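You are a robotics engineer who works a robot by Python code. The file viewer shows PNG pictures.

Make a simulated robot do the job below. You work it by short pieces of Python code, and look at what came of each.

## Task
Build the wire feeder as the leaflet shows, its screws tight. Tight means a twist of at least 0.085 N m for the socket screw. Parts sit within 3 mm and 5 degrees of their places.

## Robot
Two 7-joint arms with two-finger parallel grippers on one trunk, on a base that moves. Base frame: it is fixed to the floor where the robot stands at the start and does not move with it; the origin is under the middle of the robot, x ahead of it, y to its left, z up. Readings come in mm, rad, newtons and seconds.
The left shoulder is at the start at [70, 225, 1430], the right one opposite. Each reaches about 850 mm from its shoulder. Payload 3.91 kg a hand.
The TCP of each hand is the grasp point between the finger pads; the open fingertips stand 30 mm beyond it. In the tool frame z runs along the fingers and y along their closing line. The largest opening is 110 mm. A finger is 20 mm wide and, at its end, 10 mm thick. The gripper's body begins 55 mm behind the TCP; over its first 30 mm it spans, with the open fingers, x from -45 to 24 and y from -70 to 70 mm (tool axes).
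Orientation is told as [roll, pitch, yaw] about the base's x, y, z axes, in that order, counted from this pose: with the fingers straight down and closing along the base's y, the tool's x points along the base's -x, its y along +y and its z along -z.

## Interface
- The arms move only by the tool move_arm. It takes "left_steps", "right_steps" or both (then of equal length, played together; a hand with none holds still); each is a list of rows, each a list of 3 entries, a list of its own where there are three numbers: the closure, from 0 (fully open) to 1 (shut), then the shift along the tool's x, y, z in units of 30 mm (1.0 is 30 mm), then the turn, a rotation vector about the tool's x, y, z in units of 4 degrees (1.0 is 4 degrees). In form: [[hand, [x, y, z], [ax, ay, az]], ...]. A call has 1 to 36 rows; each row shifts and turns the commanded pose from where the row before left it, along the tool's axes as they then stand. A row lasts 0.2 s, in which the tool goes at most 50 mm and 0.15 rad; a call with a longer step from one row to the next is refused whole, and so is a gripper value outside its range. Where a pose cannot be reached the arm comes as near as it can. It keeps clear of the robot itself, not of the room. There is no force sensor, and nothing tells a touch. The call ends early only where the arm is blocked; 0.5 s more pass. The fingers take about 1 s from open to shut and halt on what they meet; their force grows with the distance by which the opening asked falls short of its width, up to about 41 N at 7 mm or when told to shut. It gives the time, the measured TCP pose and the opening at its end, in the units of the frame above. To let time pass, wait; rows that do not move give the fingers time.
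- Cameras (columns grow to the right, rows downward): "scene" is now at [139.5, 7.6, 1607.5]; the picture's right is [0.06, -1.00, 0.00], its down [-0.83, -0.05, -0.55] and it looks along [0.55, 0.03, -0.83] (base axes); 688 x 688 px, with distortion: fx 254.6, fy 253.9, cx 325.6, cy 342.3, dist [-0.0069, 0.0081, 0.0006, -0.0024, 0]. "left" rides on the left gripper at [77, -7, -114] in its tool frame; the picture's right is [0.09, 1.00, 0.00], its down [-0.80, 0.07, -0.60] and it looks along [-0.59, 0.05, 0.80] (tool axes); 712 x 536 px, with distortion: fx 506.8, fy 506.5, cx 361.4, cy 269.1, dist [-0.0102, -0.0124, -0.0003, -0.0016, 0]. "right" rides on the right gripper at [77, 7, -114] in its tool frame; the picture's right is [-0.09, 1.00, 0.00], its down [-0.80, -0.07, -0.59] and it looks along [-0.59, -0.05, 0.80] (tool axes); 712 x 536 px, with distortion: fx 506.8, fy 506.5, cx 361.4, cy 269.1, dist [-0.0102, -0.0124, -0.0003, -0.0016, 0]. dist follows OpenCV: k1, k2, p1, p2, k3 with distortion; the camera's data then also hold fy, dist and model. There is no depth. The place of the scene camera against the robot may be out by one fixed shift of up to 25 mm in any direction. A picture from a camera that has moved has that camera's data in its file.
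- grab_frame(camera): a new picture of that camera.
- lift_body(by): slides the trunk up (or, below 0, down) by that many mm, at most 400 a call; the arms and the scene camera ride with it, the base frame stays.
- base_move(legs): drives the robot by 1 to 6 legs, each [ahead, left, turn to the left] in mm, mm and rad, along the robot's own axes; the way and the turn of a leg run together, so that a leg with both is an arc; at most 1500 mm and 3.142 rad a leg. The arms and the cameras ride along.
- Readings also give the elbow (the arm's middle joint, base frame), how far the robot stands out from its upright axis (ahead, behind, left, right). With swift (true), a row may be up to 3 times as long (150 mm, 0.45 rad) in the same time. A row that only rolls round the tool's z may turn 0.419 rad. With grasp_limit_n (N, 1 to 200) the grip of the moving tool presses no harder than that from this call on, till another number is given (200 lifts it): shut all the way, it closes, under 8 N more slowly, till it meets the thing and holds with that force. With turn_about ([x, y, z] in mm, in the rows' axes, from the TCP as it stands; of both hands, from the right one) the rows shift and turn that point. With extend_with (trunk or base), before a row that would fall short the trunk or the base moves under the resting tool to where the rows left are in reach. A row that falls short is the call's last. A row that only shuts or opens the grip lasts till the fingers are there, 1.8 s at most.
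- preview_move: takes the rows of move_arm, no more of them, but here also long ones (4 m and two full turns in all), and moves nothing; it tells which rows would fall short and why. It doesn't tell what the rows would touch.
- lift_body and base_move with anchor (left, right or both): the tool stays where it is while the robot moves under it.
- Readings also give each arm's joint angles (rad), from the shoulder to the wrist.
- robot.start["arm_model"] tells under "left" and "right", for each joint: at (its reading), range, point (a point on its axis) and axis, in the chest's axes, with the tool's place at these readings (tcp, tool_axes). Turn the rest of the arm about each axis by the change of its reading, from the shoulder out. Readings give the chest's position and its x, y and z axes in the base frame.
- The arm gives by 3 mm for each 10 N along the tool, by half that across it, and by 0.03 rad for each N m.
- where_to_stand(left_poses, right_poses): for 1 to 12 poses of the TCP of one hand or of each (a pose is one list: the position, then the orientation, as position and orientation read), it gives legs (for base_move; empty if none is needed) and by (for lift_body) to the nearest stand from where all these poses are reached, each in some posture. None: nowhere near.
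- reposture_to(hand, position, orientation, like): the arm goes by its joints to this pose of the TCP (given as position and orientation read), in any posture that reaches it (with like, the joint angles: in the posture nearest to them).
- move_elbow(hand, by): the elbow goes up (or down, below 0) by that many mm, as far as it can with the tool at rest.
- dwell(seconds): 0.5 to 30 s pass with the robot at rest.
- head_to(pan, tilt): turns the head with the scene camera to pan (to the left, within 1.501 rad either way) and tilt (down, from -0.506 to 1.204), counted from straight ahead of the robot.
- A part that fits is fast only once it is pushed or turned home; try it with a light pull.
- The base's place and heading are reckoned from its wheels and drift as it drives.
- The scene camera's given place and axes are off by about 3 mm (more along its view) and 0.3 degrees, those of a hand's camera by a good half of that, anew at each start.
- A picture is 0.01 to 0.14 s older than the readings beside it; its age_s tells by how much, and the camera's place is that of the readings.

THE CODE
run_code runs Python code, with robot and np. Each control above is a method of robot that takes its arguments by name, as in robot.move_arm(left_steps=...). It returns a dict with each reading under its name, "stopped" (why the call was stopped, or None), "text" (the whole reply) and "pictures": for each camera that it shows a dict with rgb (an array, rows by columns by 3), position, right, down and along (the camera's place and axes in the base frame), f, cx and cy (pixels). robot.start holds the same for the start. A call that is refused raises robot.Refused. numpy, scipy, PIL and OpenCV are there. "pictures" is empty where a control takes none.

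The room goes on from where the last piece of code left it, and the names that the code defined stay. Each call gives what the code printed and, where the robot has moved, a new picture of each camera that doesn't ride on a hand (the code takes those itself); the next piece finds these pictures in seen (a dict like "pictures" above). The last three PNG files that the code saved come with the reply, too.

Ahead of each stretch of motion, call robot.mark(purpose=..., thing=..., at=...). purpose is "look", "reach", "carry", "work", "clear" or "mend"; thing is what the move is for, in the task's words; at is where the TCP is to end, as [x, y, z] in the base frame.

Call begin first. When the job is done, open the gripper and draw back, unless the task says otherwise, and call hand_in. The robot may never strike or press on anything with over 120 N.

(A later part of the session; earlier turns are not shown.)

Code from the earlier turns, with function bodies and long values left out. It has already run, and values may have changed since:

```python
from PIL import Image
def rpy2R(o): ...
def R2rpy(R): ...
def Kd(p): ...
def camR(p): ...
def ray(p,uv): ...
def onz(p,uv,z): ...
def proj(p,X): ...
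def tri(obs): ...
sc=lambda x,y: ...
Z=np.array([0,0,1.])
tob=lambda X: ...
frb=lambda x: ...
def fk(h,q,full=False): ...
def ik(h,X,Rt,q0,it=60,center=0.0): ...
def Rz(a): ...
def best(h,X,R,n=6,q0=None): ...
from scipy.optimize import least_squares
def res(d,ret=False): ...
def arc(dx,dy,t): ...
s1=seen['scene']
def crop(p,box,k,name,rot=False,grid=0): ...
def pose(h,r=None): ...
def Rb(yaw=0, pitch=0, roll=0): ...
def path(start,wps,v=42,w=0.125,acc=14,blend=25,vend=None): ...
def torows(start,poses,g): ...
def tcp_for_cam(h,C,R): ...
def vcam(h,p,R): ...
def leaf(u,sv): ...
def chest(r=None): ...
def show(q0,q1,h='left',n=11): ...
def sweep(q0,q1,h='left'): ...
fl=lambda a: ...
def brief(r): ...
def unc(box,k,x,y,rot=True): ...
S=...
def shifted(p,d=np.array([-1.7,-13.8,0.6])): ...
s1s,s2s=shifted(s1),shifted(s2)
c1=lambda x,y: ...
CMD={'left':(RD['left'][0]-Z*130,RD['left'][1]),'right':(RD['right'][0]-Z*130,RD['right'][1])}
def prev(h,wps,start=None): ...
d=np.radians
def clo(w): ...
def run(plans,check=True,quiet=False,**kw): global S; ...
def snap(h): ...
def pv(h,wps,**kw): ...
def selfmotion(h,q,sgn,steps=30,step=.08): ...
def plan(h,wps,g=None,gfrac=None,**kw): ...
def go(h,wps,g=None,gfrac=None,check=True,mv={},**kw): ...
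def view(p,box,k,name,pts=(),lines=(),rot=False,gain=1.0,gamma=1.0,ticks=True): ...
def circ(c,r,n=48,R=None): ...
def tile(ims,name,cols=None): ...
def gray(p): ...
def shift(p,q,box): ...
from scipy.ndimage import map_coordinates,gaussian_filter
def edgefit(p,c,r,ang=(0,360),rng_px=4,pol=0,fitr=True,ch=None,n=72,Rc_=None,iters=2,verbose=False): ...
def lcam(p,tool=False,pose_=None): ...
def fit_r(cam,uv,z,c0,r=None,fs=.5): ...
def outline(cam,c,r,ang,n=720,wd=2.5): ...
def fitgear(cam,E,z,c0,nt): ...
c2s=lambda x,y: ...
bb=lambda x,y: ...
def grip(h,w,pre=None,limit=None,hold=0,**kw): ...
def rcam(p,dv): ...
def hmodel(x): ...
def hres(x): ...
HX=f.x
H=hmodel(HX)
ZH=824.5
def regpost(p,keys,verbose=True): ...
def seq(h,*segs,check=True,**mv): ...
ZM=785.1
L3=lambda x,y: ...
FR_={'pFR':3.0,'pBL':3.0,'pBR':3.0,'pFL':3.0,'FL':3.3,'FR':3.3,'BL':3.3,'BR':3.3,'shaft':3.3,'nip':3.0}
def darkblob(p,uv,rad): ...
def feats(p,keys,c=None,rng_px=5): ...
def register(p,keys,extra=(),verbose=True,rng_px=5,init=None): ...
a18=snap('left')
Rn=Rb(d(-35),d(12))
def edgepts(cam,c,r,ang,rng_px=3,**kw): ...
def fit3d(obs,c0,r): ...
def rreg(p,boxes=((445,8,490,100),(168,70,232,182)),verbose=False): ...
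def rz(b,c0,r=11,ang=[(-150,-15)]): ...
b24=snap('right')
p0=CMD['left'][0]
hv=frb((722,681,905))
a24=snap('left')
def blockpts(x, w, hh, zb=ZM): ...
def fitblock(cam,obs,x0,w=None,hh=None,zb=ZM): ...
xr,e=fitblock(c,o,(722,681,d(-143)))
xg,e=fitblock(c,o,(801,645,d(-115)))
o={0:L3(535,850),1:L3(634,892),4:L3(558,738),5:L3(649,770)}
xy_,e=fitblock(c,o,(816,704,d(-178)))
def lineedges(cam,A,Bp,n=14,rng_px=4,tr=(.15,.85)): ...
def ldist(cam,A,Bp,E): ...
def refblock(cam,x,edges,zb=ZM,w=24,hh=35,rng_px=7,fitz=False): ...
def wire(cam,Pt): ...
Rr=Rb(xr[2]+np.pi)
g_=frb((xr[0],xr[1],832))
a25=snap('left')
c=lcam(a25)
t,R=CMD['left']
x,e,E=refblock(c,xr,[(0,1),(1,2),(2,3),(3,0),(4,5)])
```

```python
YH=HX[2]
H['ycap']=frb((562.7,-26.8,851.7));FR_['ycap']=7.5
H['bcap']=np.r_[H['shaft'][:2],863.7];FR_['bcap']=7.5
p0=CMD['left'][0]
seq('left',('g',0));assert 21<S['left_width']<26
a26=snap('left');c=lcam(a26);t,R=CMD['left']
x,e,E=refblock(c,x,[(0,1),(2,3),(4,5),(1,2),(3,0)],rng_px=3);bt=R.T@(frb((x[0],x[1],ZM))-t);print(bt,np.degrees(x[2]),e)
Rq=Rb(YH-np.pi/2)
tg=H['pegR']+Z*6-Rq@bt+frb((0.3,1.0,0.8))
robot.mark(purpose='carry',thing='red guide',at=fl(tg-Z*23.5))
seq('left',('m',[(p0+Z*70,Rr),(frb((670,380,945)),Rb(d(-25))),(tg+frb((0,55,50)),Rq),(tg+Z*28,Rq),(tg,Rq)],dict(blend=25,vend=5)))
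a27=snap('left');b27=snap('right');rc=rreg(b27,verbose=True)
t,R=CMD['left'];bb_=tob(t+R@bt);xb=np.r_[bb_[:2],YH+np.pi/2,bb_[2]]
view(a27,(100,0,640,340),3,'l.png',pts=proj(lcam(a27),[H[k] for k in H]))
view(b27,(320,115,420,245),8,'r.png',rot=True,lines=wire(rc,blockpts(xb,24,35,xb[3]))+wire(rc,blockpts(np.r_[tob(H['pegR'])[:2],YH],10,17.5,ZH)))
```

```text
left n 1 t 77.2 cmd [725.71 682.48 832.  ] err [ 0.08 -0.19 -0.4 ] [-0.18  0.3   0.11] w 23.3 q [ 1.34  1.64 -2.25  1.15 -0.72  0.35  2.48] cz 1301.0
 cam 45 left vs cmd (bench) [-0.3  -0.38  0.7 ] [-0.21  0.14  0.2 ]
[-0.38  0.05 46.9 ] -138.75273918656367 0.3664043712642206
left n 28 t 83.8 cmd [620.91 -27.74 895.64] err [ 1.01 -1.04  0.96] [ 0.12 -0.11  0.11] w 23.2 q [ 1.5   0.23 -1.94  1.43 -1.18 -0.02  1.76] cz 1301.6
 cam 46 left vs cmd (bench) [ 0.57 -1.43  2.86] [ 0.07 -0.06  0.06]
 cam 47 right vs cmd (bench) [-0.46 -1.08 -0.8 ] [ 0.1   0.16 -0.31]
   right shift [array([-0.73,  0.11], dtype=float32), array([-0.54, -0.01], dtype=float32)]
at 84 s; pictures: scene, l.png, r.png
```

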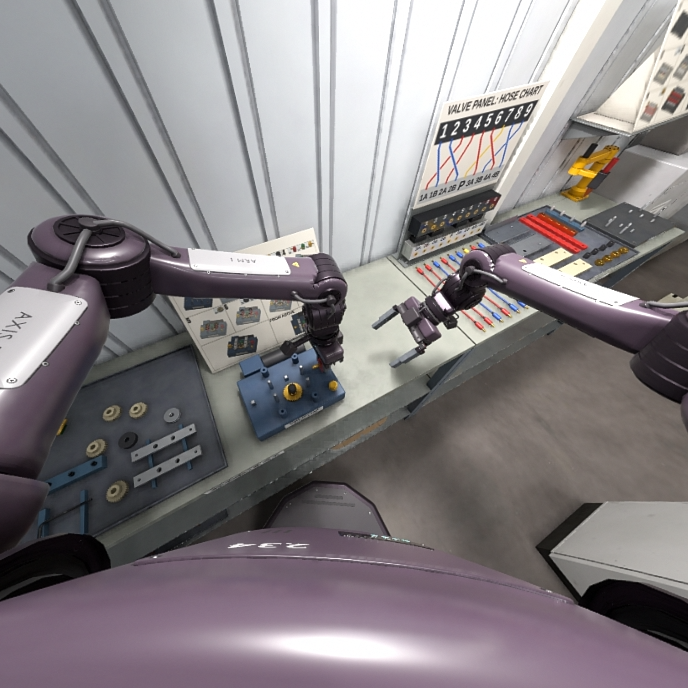

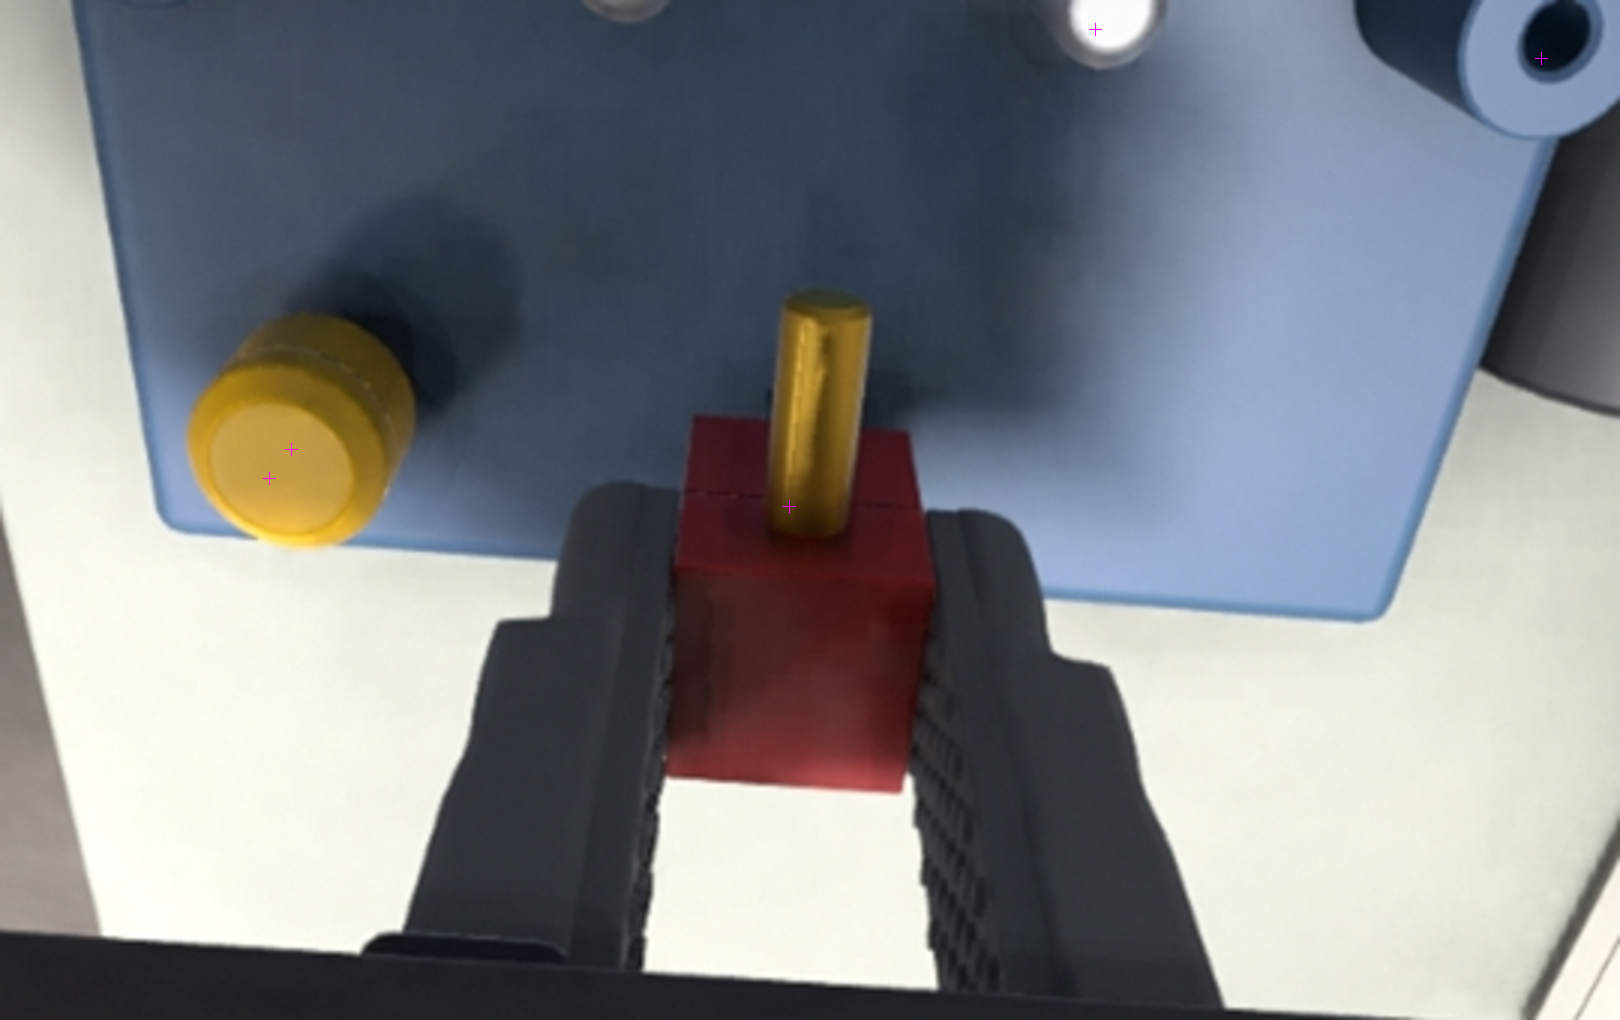

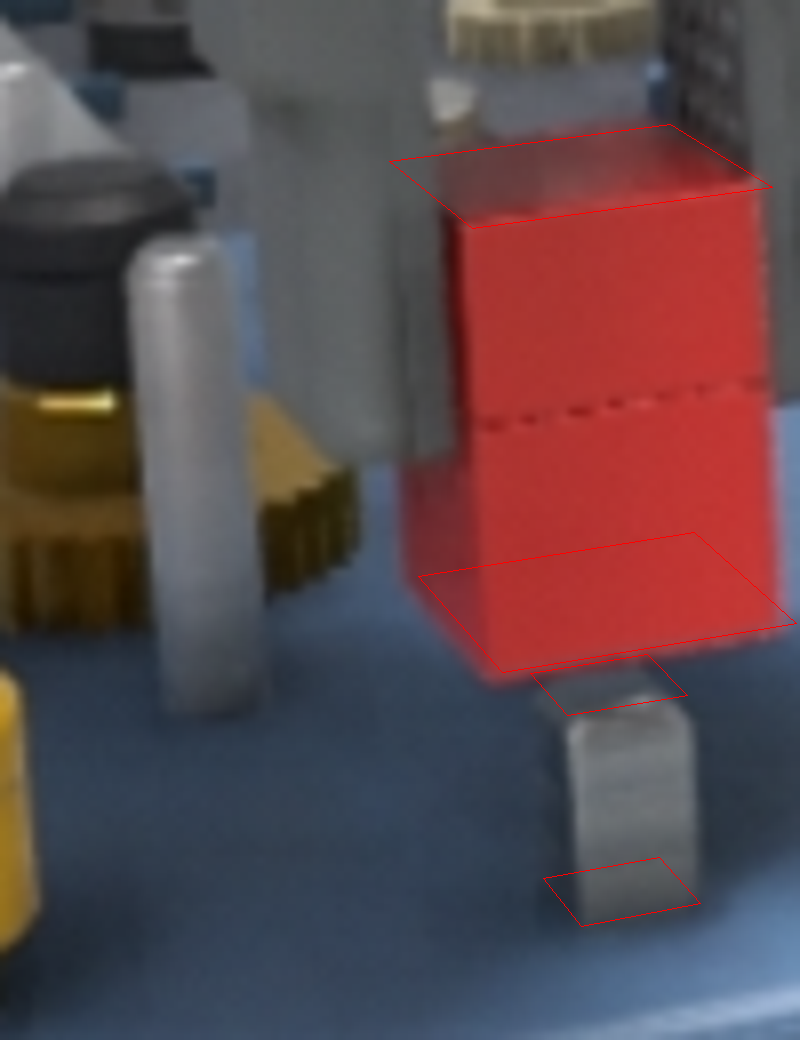

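```python
def feats(p,keys,c=None,rng_px=5):
    c=c or lcam(p);out={}
    for k in keys:
        if k[0]=='p': o=edgefit(c,H[k],8.8,rng_px=rng_px,fitr=False,iters=3)
        elif 'cap' in k: o=edgefit(c,H[k],7.7,rng_px=min(rng_px,4),fitr=True,iters=3)
        else: o=edgefit(c,H[k],FR_[k],rng_px=rng_px-1,pol=-1,fitr=True,iters=3)
        out[k]=(proj(c,o[0])[0],o[1],o[2],tob(o[0]-H[k]),o[3])
    return out
ta,Ra=register(a27,['ycap','BR','pBR'],init=frb((-1.2,-1.3,0)),rng_px=5);c=a27['cam']
fe=feats(a27,['ycap','BR','pBR'],c,3.5)
def fitblock2(cams,x,w=24,hh=35,rng_px=4,fith=False,yawsd=.5):
    x=np.r_[x[:4],hh];x0=x.copy()
    for it in range(3):
        Pt=blockpts(x,w,x[4],x[3]);Es=[[lineedges(cam,Pt[i],Pt[j],rng_px=rng_px if it==0 else 2.5,tr=tr) for i,j,tr in ed] for cam,ed in cams]
        def fn(y):
            Pt=blockpts(y,w,y[4],y[3])
            return np.r_[np.concatenate([ldist(cam,Pt[i],Pt[j],E) for (cam,ed),EE in zip(cams,Es) for (i,j,tr),E in zip(ed,EE)]),(y[2]-x0[2])/d(yawsd),(y[4]-hh)*(.1 if fith else 100)]
        f=least_squares(fn,x,loss='soft_l1',f_scale=.4,x_scale=[1,1,.05,1,1]);x=f.x
    return x,np.median(np.abs(f.fun)),[np.vstack(e) for e in Es]
bb_=tob(ta+Ra@bt);xb=np.r_[bb_[:2],YH+np.pi/2,bb_[2]];print(xb)
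A_=(.15,.85)
x,e,Es=fitblock2([(c,[(4,5,(.05,.3)),(4,5,(.72,.95)),(2,3,A_),(4,0,(.05,.35)),(5,1,(.05,.35))]),(rc,[(7,6,A_),(4,7,A_),(4,0,(.03,.2)),(6,2,(.05,.4)),(3,2,A_)])],xb,fith=True)
print(x,np.degrees(x[2]),e,'peg',tob(H['pegR']))
pg=blockpts(np.r_[tob(H['pegR'])[:2],YH],10,17.5,ZH)
tile([view(a27,(140,80,430,280),4,None,pts=np.vstack([Es[0],fe['ycap'][4]]),lines=wire(c,blockpts(x,24,x[4],x[3]))+wire(c,pg),gamma=.6),view(b27,(320,115,420,245),6,None,rot=True,pts=Es[1],lines=wire(rc,blockpts(x,24,x[4],x[3]))+wire(rc,pg))],'l.png')
```

```text
reg 46 offset [-0.87 -2.17 -0.64] rot [ 0.02 -0.03 -0.13] res [-0.41 -2.35 -0.08  0.3   0.13  0.1 ]
[620.12 -30.27   1.58 848.1 ]
[619.59 -29.61   1.56 848.85  35.41] 89.59164974970122 0.3755043018103072 peg [620.67 -29.12 841.94]
at 84 s; pictures: none, as the robot has not moved
```

```python
ims=[view(a27,(140,80,430,280),4,None,pts=np.vstack([Es[0],fe['ycap'][4]]),lines=wire(c,blockpts(x,24,x[4],x[3]))+wire(c,pg),gamma=.6),view(b27,(320,115,420,245),6,None,rot=True,pts=Es[1],lines=wire(rc,blockpts(x,24,x[4],x[3]))+wire(rc,pg))]
tile(ims,'o1.png')
print(fe['ycap'][:4])
```

```text
(array([190.95, 157.44]), np.float64(8.491428156706851), 0.2203351846274888, array([ 0.  , -1.07,  0.  ]))
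at 84 s; pictures: none, as the robot has not moved
```

```python
def tile(ims,name,cols=None):
    if cols==1:
        o=Image.new('RGB',(max(i.size[0] for i in ims),sum(i.size[1] for i in ims)));y=0
        for i in ims:o.paste(i,(0,y));y+=i.size[1]
    else:
        o=Image.new('RGB',(sum(i.size[0] for i in ims),max(i.size[1] for i in ims)));x=0
        for i in ims:o.paste(i,(x,0));x+=i.size[0]
    if max(o.size)>1900:o.thumbnail((1900,1900))
    o.save(name)
tile(ims,'l.png')
```

```text
at 84 s; pictures: l.png
```

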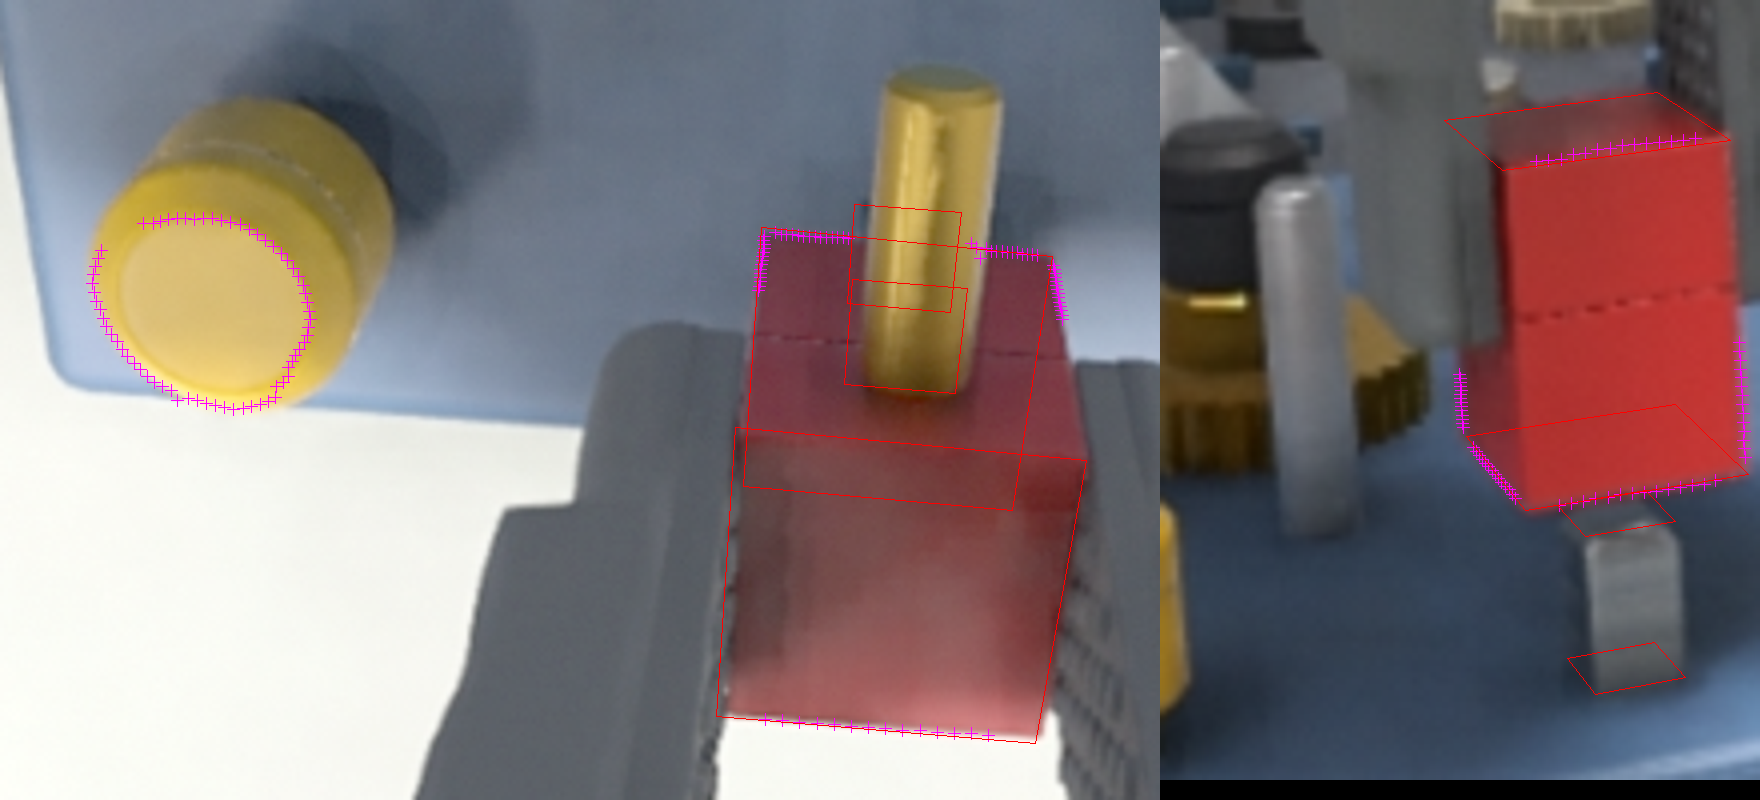

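```python
def rblock(b,x,edges,hh=35.4,rng_px=5):
    rc=rreg(b);x=np.array(x[:4],float);x0=x.copy()
    for it in range(3):
        Pt=blockpts(x,24,hh,x[3]);Es=[lineedges(rc,Pt[i],Pt[j],rng_px=rng_px if it==0 else 2.5,tr=tr) for i,j,tr in edges]
        def fn(y):
            Pt=blockpts(np.r_[y[0],x0[1:3]],24,hh,y[1]);return np.concatenate([ldist(rc,Pt[i],Pt[j],E) for (i,j,tr),E in zip(edges,Es)])
        f=least_squares(fn,x[[0,3]],loss='soft_l1',f_scale=.4);x[[0,3]]=f.x
    return x,np.median(np.abs(f.fun)),rc
RE=[(7,6,A_),(4,7,A_),(4,0,(.03,.2)),(6,2,(.05,.4)),(3,2,A_)]
p0=CMD['left'][0]+frb((1.3,.6,0));x_hover=x.copy()
go('left',[(p0-Z*2,Rq),(p0-Z*14,Rq)],v=6,acc=4,vend=3,blend=1)
b28=snap('right');x1,e,rc=rblock(b28,np.r_[620.9,-29.1,x[2],x[3]-13],RE);print(x1,e)
ims=[view(b28,(320,105,420,245),6,None,rot=True,lines=wire(rc,blockpts(x1,24,35.4,x1[3])))]
if x1[3]<839:
    robot.mark(purpose='work',thing='red guide',at=fl(p0-Z*24.3))
    go('left',[(p0-Z*30.3,Rq)],v=6,acc=4,vend=2)
    b29=snap('right');x2,e,rc=rblock(b29,np.r_[620.9,-29.1,x[2],825],RE);print(x2,e)
    ims.append(view(b29,(320,105,420,245),6,None,rot=True,lines=wire(rc,blockpts(x2,24,35.4,x2[3]))))
tile(ims,'r.png')
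```

```text
left n 4 t 84.9 cmd [622.21 -27.14 881.64] err [ 1.01 -1.41  0.26] [0.06 0.   0.11] w 23.2 q [ 1.47  0.22 -1.96  1.39 -1.16 -0.03  1.74] cz 1301.6
 cam 48 right vs cmd (bench) [-0.55 -1.11 -0.8 ] [ 0.11  0.16 -0.31]
[620.99 -29.1    1.56 835.06] 0.37893282654340965
left n 5 t 86.0 cmd [622.21 -27.14 865.34] err [ 0.57 -1.35  7.26] [ 0.12 -0.17 -0.  ] w 23.2 q [ 1.45  0.21 -1.96  1.36 -1.14 -0.04  1.72] cz 1302.5
 cam 49 right vs cmd (bench) [-0.97  0.12 -1.3 ] [ 0.04  0.17 -0.2 ]
[621.02 -29.1    1.56 824.38] 0.2531158082340177
at 86 s; pictures: scene, r.png
```

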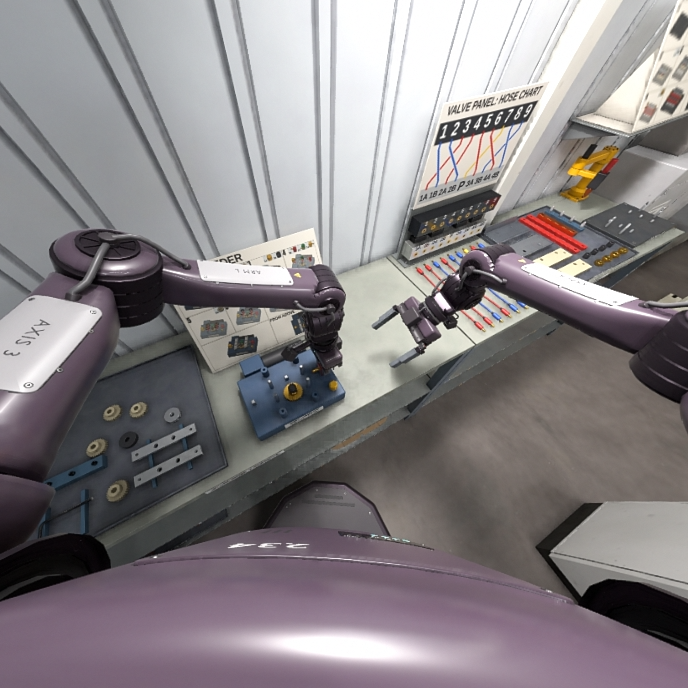

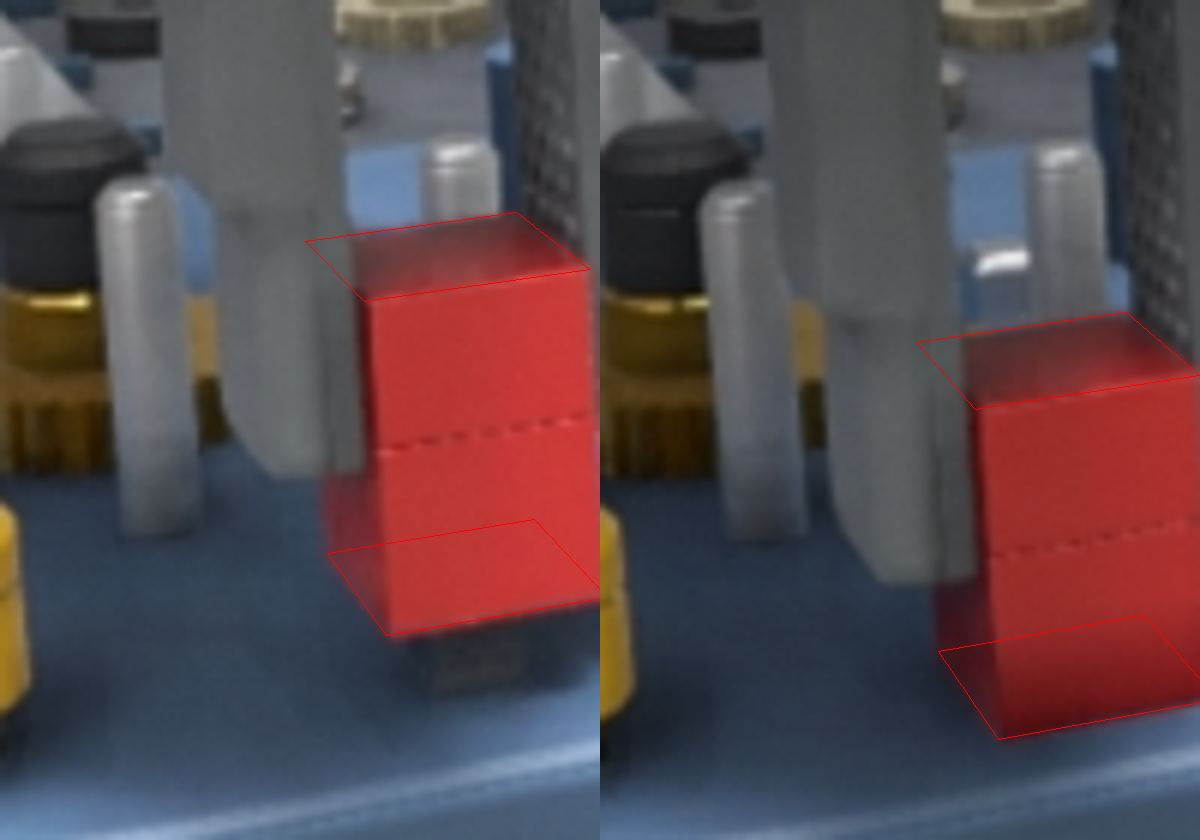

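```python
go('left',[(p0-Z*23.2,Rq)],v=5,acc=4,vend=3)
b30=snap('right');x2,e,rc=rblock(b30,x2,RE);print(x2,e)
assert x2[3]<826.2
p0=CMD['left'][0]
robot.mark(purpose='clear',thing='red guide',at=fl(p0+Z*60))
seq('left',('r',[(p0-Z*1,Rq)]),('g',40))
Rr=Rb(xg[2]);hv=frb((xg[0],xg[1],865))
robot.mark(purpose='reach',thing='green guide',at=fl(hv-Z*33))
seq('left',('m',[(p0+Z*50,Rq),(frb((640,80,945)),Rq),(frb((730,400,940)),Rb(d(-100))),(hv+frb((-8,-40,45)),Rr),(hv,Rr)],dict(blend=30)))
a28=snap('left');c=lcam(a28)
x,e,E=refblock(c,xg,[(0,1),(1,2),(2,3),(3,0),(6,7)],hh=35.4);print(x,np.degrees(x[2]),e)
view(a28,(220,40,520,310),4,'l.png',pts=E,lines=wire(c,blockpts(x,24,35.4)))
```

```text
left n 3 t 86.9 cmd [622.21 -27.14 872.44] err [-0.   -1.23  0.26] [ 0.12 -0.17 -0.  ] w 23.2 q [ 1.45  0.22 -1.96  1.37 -1.14 -0.04  1.73] cz 1301.0
 cam 50 right vs cmd (bench) [-0.26 -2.6  -1.9 ] [ 0.07  0.14 -0.34]
[620.72 -29.1    1.56 824.36] 0.36726520651891514
left n 2 t 88.0 cmd [622.21 -27.14 871.44] err [-0.   -1.23  0.86] [ 0.23 -0.17 -0.  ] w 40.3 q [ 1.45  0.21 -1.96  1.37 -1.14 -0.04  1.72] cz 1301.2
left n 22 t 93.4 cmd [806.38 646.58 865.  ] err [ 2.14  1.22 -0.2 ] [-0.18  0.02  0.06] w 40.3 q [ 1.37  1.46 -2.11  0.94 -0.92  0.39 -0.27] cz 1298.5
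 cam 51 left vs cmd (bench) [ 2.77  0.79 -0.7 ] [-0.35  0.04 -0.05]
[803.27 645.73  -2.03 785.1 ] -116.21774789133187 0.6055752727025098
at 93 s; pictures: scene, l.png
```

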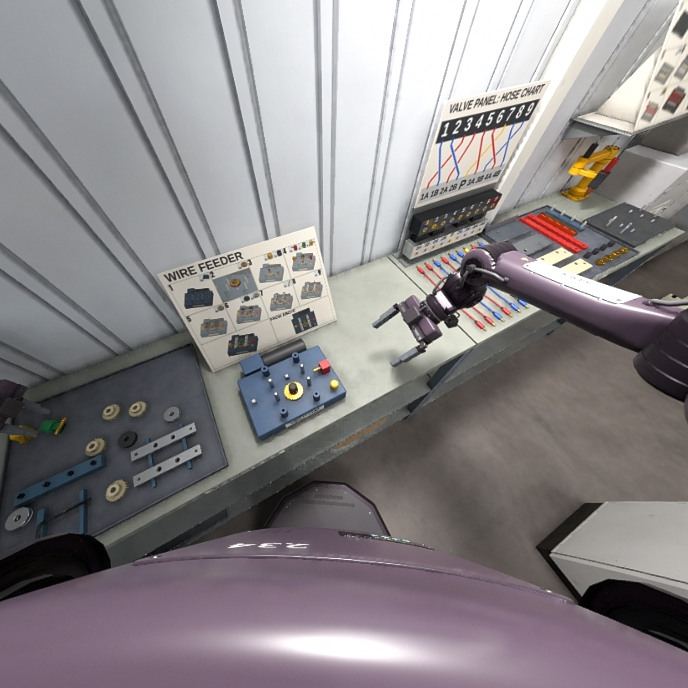

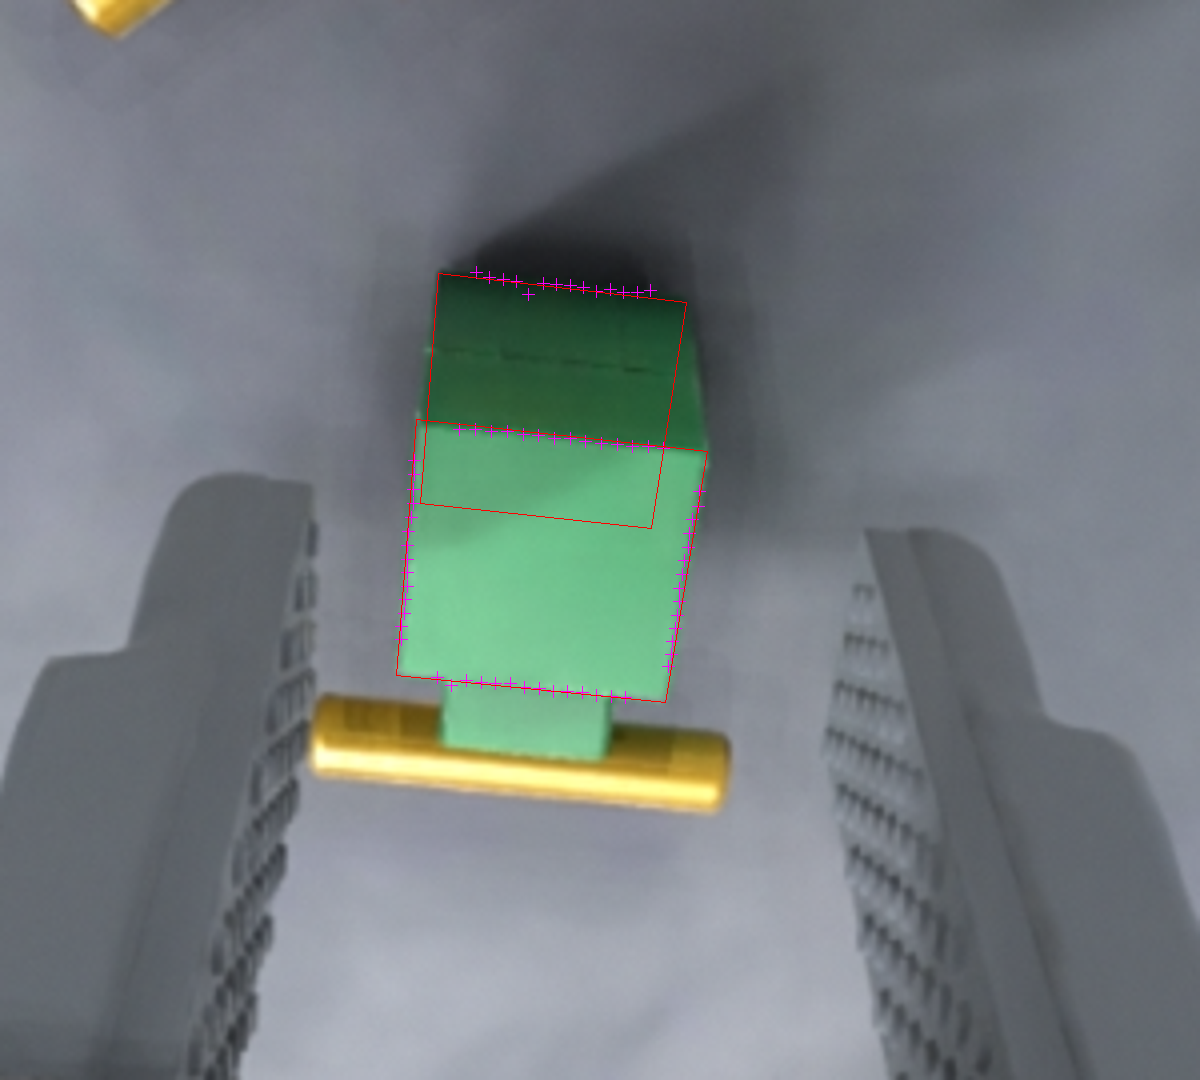

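```python
Rr=Rb(d(-115.4));g_=frb((x[0],x[1],832))
seq('left',('m',[(g_+Z*20,Rr),(g_,Rr)],dict(v=15,acc=8,vend=4,blend=6)),('g',0));assert 21<S['left_width']<26
a29=snap('left');c=lcam(a29);t,R=CMD['left']
x,e,E=refblock(c,np.r_[x[:2],d(-115.4)],[(0,1),(2,3),(6,7),(1,2),(3,0)],rng_px=5,hh=35);bt=R.T@(frb((x[0],x[1],ZM))-t);print(bt,np.degrees(x[2]),e)
assert np.abs(bt[:2]).max()<3
Rq=Rb(YH-np.pi)
tg=H['pegC']+Z*6-Rq@bt+frb((0.8,1.0,0.3))
robot.mark(purpose='carry',thing='green guide',at=fl(tg-Z*23.5))
seq('left',('m',[(g_+Z*70,Rr),(frb((700,380,945)),Rb(d(-145))),(tg+frb((5,55,52)),Rq),(tg+Z*30,Rq),(tg,Rq)],dict(blend=25,vend=5)))
a30=snap('left');b30=snap('right');rc=rreg(b30,verbose=True)
t,R=CMD['left'];bb_=tob(t+R@bt);xb=np.r_[bb_[:2],YH+np.pi,bb_[2]]
view(a30,(100,0,640,340),3,'l.png',pts=proj(lcam(a30),[H[k] for k in H]))
view(b30,(310,150,420,280),8,'r.png',rot=True,lines=wire(rc,blockpts(xb,24,35,xb[3]))+wire(rc,blockpts(np.r_[tob(H['pegC'])[:2],YH],10,17.5,ZH)))
```

```text
left n 6 t 95.5 cmd [803.27 645.73 832.  ] err [ 0.96 -0.24 -0.5 ] [0.08 0.03 0.06] w 22.8 q [ 1.24  1.4  -2.13  0.91 -0.78  0.44 -0.18] cz 1298.5
 cam 52 left vs cmd (bench) [ 0.78 -0.81  0.2 ] [0.04 0.05 0.07]
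[ 1.81 -0.12 46.9 ] -115.71991636688469 1.1057069590349222
left n 22 t 101.0 cmd [642.72  74.52 895.14] err [-0.03 -0.11 -0.54] [-0.23  0.28  0.32] w 22.8 q [ 1.46  0.59 -1.89  1.72 -1.2  -0.14  0.09] cz 1299.5
 cam 53 left vs cmd (bench) [-0.65  1.    0.36] [-0.24  0.21  0.3 ]
 cam 54 right vs cmd (bench) [-0.61 -1.24 -1.5 ] [ 0.21  0.15 -0.24]
   right shift [array([-0.76, -0.27], dtype=float32), array([-0.6 , -0.17], dtype=float32)]
at 101 s; pictures: scene, l.png, r.png
```

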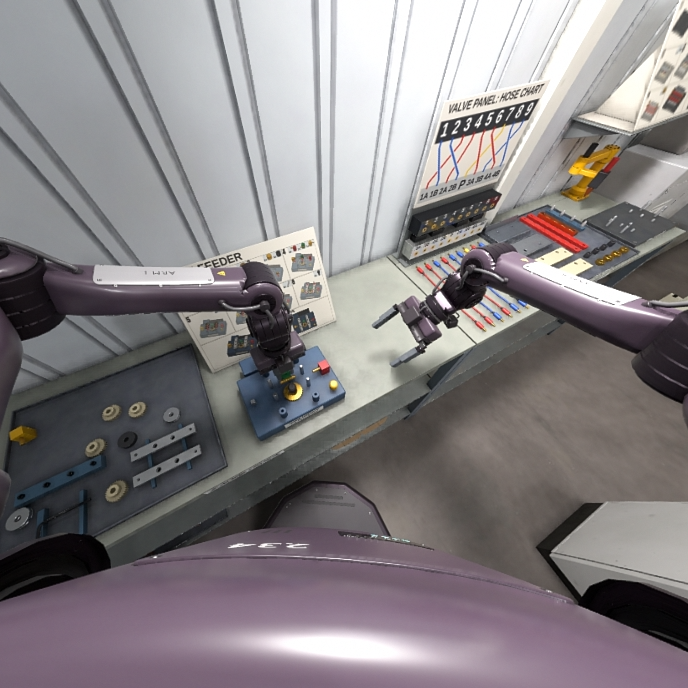

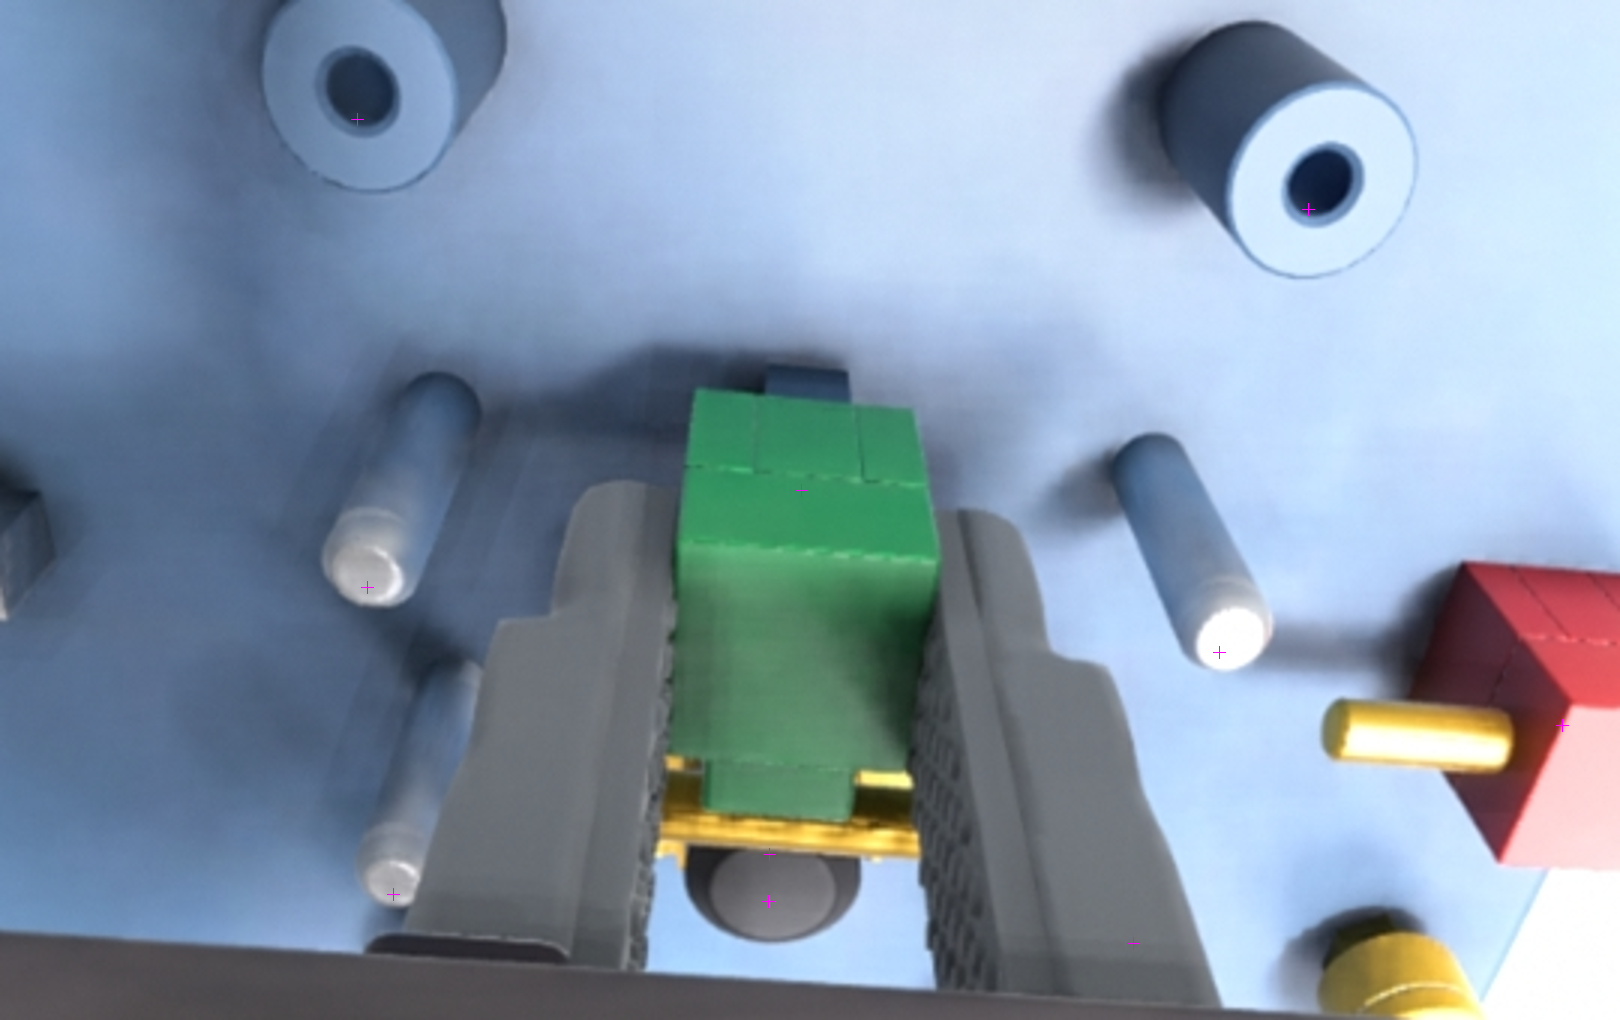

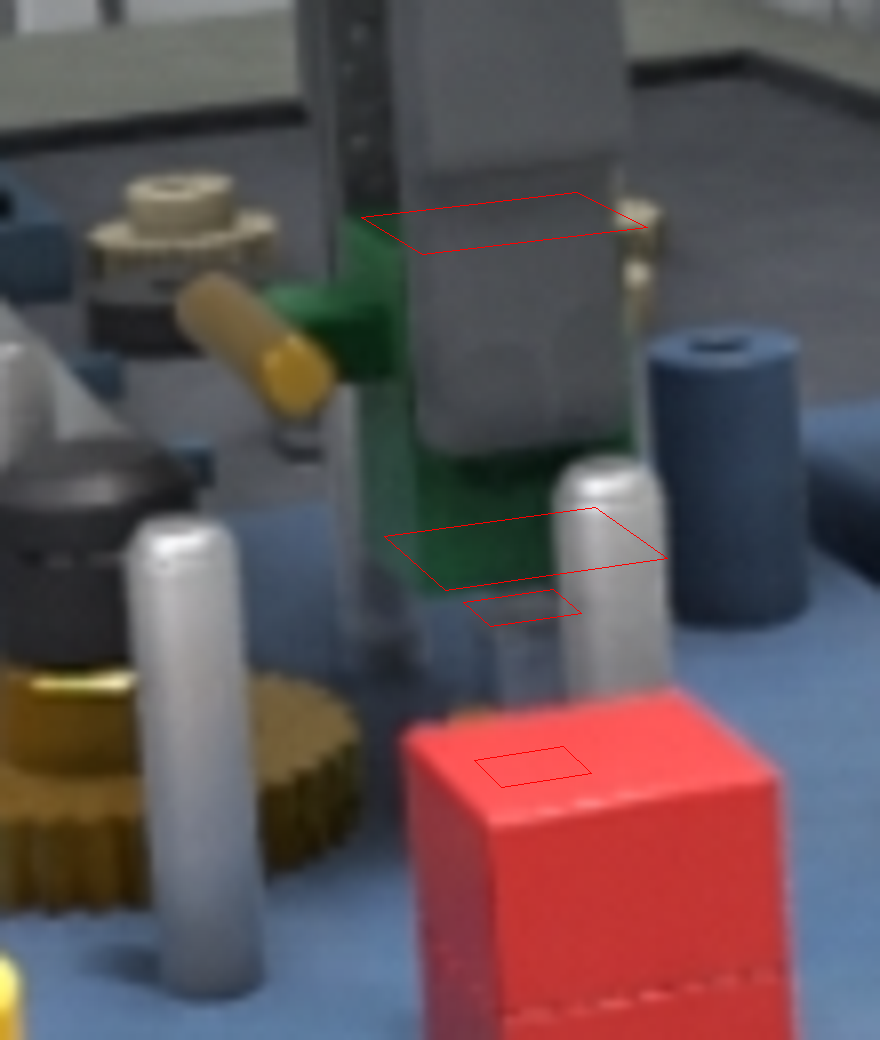

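```python
ta,Ra=register(a30,['pBL','pBR','BL','BR','bcap'],init=frb((-2.6,-.7,0)),rng_px=5);c=a30['cam']
bb_=tob(ta+Ra@bt);xb=np.r_[bb_[:2],YH+np.pi,bb_[2]];print(xb)
x,e,Es=fitblock2([(c,[(6,7,A_),(2,3,A_),(0,1,(.03,.15)),(0,1,(.85,.97)),(6,2,(.05,.35)),(7,3,(.05,.35))]),(rc,[(4,7,(.05,.45)),(4,5,A_),(5,1,(.1,.5))])],xb,fith=True)
print(x,np.degrees(x[2]),e,'peg',tob(H['pegC']))
print('peg base corners',tob(onz(c,L3(767,364),ZH)),tob(onz(c,L3(849,371),ZH)))
pg=blockpts(np.r_[tob(H['pegC'])[:2],YH],10,17.5,ZH)
tile([view(a30,(300,100,430,290),5,None,pts=Es[0],lines=wire(c,blockpts(x,24,x[4],x[3]))+wire(c,pg)),view(b30,(320,170,400,270),9,None,rot=True,pts=Es[1],gamma=.7,lines=wire(rc,blockpts(x,24,x[4],x[3]))+wire(rc,pg))],'l.png')
```

```text
reg 53 offset [-2.86  0.39 -0.85] rot [ 0.   -0.07  0.04] res [-0.81  0.84  0.63  0.7  -0.09 -3.99  0.16 -2.33  0.22 -1.8 ]
[641.72  75.05   3.15 847.39]
[642.47  75.11   3.14 847.3   37.95] 180.18195564011904 0.2574639314953342 peg [643.73  73.66 841.94]
peg base corners [649.66  79.01 824.5 ] [649.78  68.88 824.5 ]
at 101 s; pictures: l.png
```

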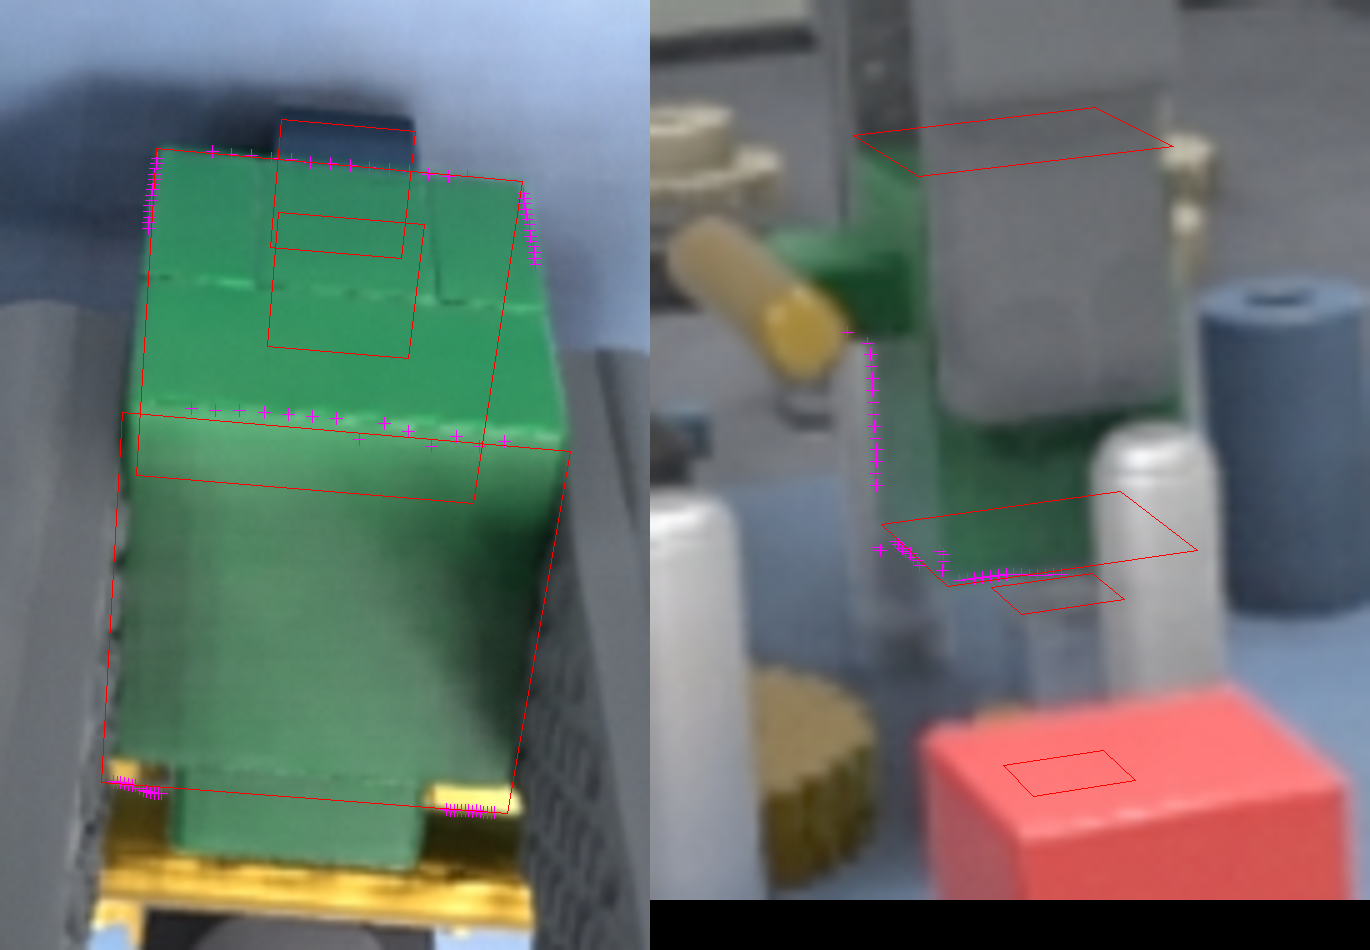

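```python
H['pegC']=frb((644.6,73.9,841.9))
p0=CMD['left'][0]+frb((2.2,-1.1,0))
go('left',[(p0-Z*1.5,Rq),(p0-Z*13,Rq)],v=6,acc=4,vend=3,blend=1)
a31=snap('left');ta1,Ra1=register(a31,['pBL','pBR','BL','BR'],init=frb((-2.86,.4,-.8)),rng_px=5)
dz1=ta1[2]-ta[2];print('moved',tob(ta1-ta),shift(a30,a31,(335,140,400,200)))
if dz1<-10:
    robot.mark(purpose='work',thing='green guide',at=fl(p0-Z*22.9))
    go('left',[(p0-Z*29,Rq)],v=6,acc=4,vend=2)
    a32=snap('left');ta2,Ra2=register(a32,['pBL','pBR','BL','BR'],init=frb((-2.86,.4,5.2)),rng_px=5);print('moved',tob(ta2-ta),shift(a30,a32,(335,140,400,200)))
    b32=snap('right');rc=rreg(b32)
    xs=np.r_[644.6,73.9,YH+np.pi,ZH]
    tile([view(a32,(300,100,430,290),5,None,lines=wire(a32['cam'],blockpts(xs,24,35.4,ZH))),view(b32,(320,150,400,250),9,None,rot=True,gamma=.7,lines=wire(rc,blockpts(xs,24,35.4,ZH)))],'l.png')
```

```text
left n 4 t 102.2 cmd [644.92  73.42 882.14] err [ 0.59 -0.16 -0.74] [ 0.23  0.   -0.19] w 22.8 q [ 1.44  0.57 -1.91  1.68 -1.18 -0.15  0.07] cz 1299.5
 cam 55 left vs cmd (bench) [-0.45 -1.21  0.26] [ 0.14  0.12 -0.15]
  reg 55 offset [-2.72  0.58 -0.75] rot [-0.01 -0.07 -0.02] res [-0.6   0.6   1.04  0.57  0.13 -3.6  -0.69 -2.38]
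moved [  2.34  -0.91 -12.9 ] (array([0.2 , 0.25], dtype=float32), 0.930620976726418)
left n 5 t 103.3 cmd [644.92  73.42 866.14] err [-0.51 -1.27  6.36] [ 0.34 -0.11 -0.19] w 22.8 q [ 1.42  0.56 -1.92  1.64 -1.16 -0.16  0.05] cz 1299.6
 cam 56 left vs cmd (bench) [-0.2  -1.65  5.86] [ 0.3   0.08 -0.17]
  reg 56 offset [-2.74  0.23  5.26] rot [-0.05 -0.12 -0.24] res [-0.95  0.22  1.47  1.56  0.52 -3.8  -1.14 -3.3 ]
moved [  2.33  -1.26 -22.89] (array([-0.01,  0.43], dtype=float32), 0.8908275105232017)
 cam 57 right vs cmd (bench) [-1.79 -0.9  -0.1 ] [ 0.15  0.04 -0.28]
at 103 s; pictures: scene, l.png
```

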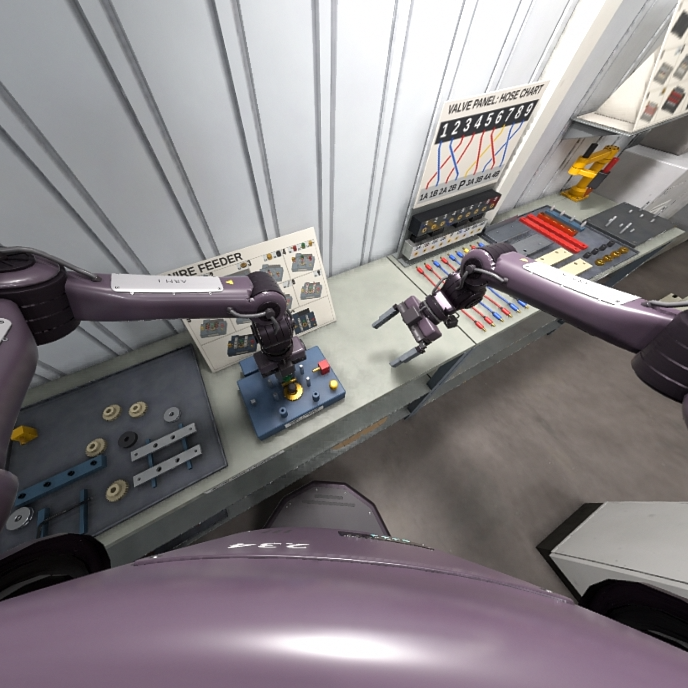

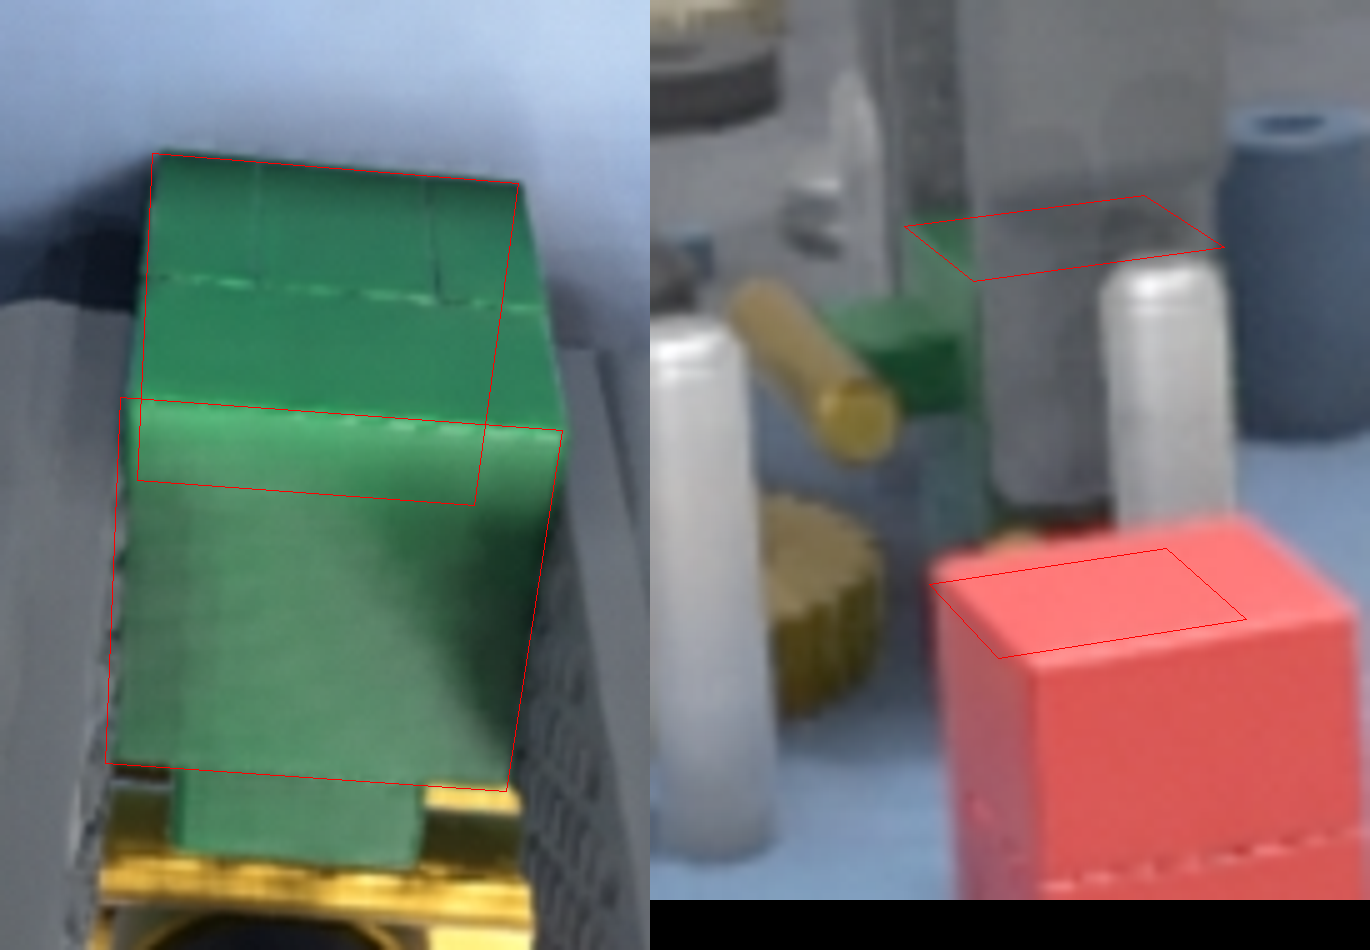

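```python
c=lcam(a18)
A1,A2=tob(onz(c,L3(958,138),820.5)),tob(onz(c,L3(1172,103),820.5));print(A1,A2,np.linalg.norm(A1-A2))
dv=(A2-A1)[:2];dv/=np.linalg.norm(dv);fr=np.array([-dv[1],dv[0]]);yh=np.arctan2(fr[1],fr[0]);yc=(A1+A2)[:2]/2+12*fr;print(yc,np.degrees(yh))
for v in((700,885),(200,862),(1400,935)):print('bench back',tob(onz(c,L3(*v),781)))
print('leaflet top',tob(leaf(0,1)))
view(s1,(95,300,185,355),14,'l.png')
```

```text
[830.23 697.36 820.5 ] [824.42 720.55 820.5 ] 23.90839256977519
[815.68 706.04] -165.94606135136203
bench back [973.59 674.19 781.  ]
bench back [976.2  581.26 781.  ]
bench back [974.34 809.96 781.  ]
leaflet top [ 958.    0. 1032.]
at 103 s; pictures: l.png
```

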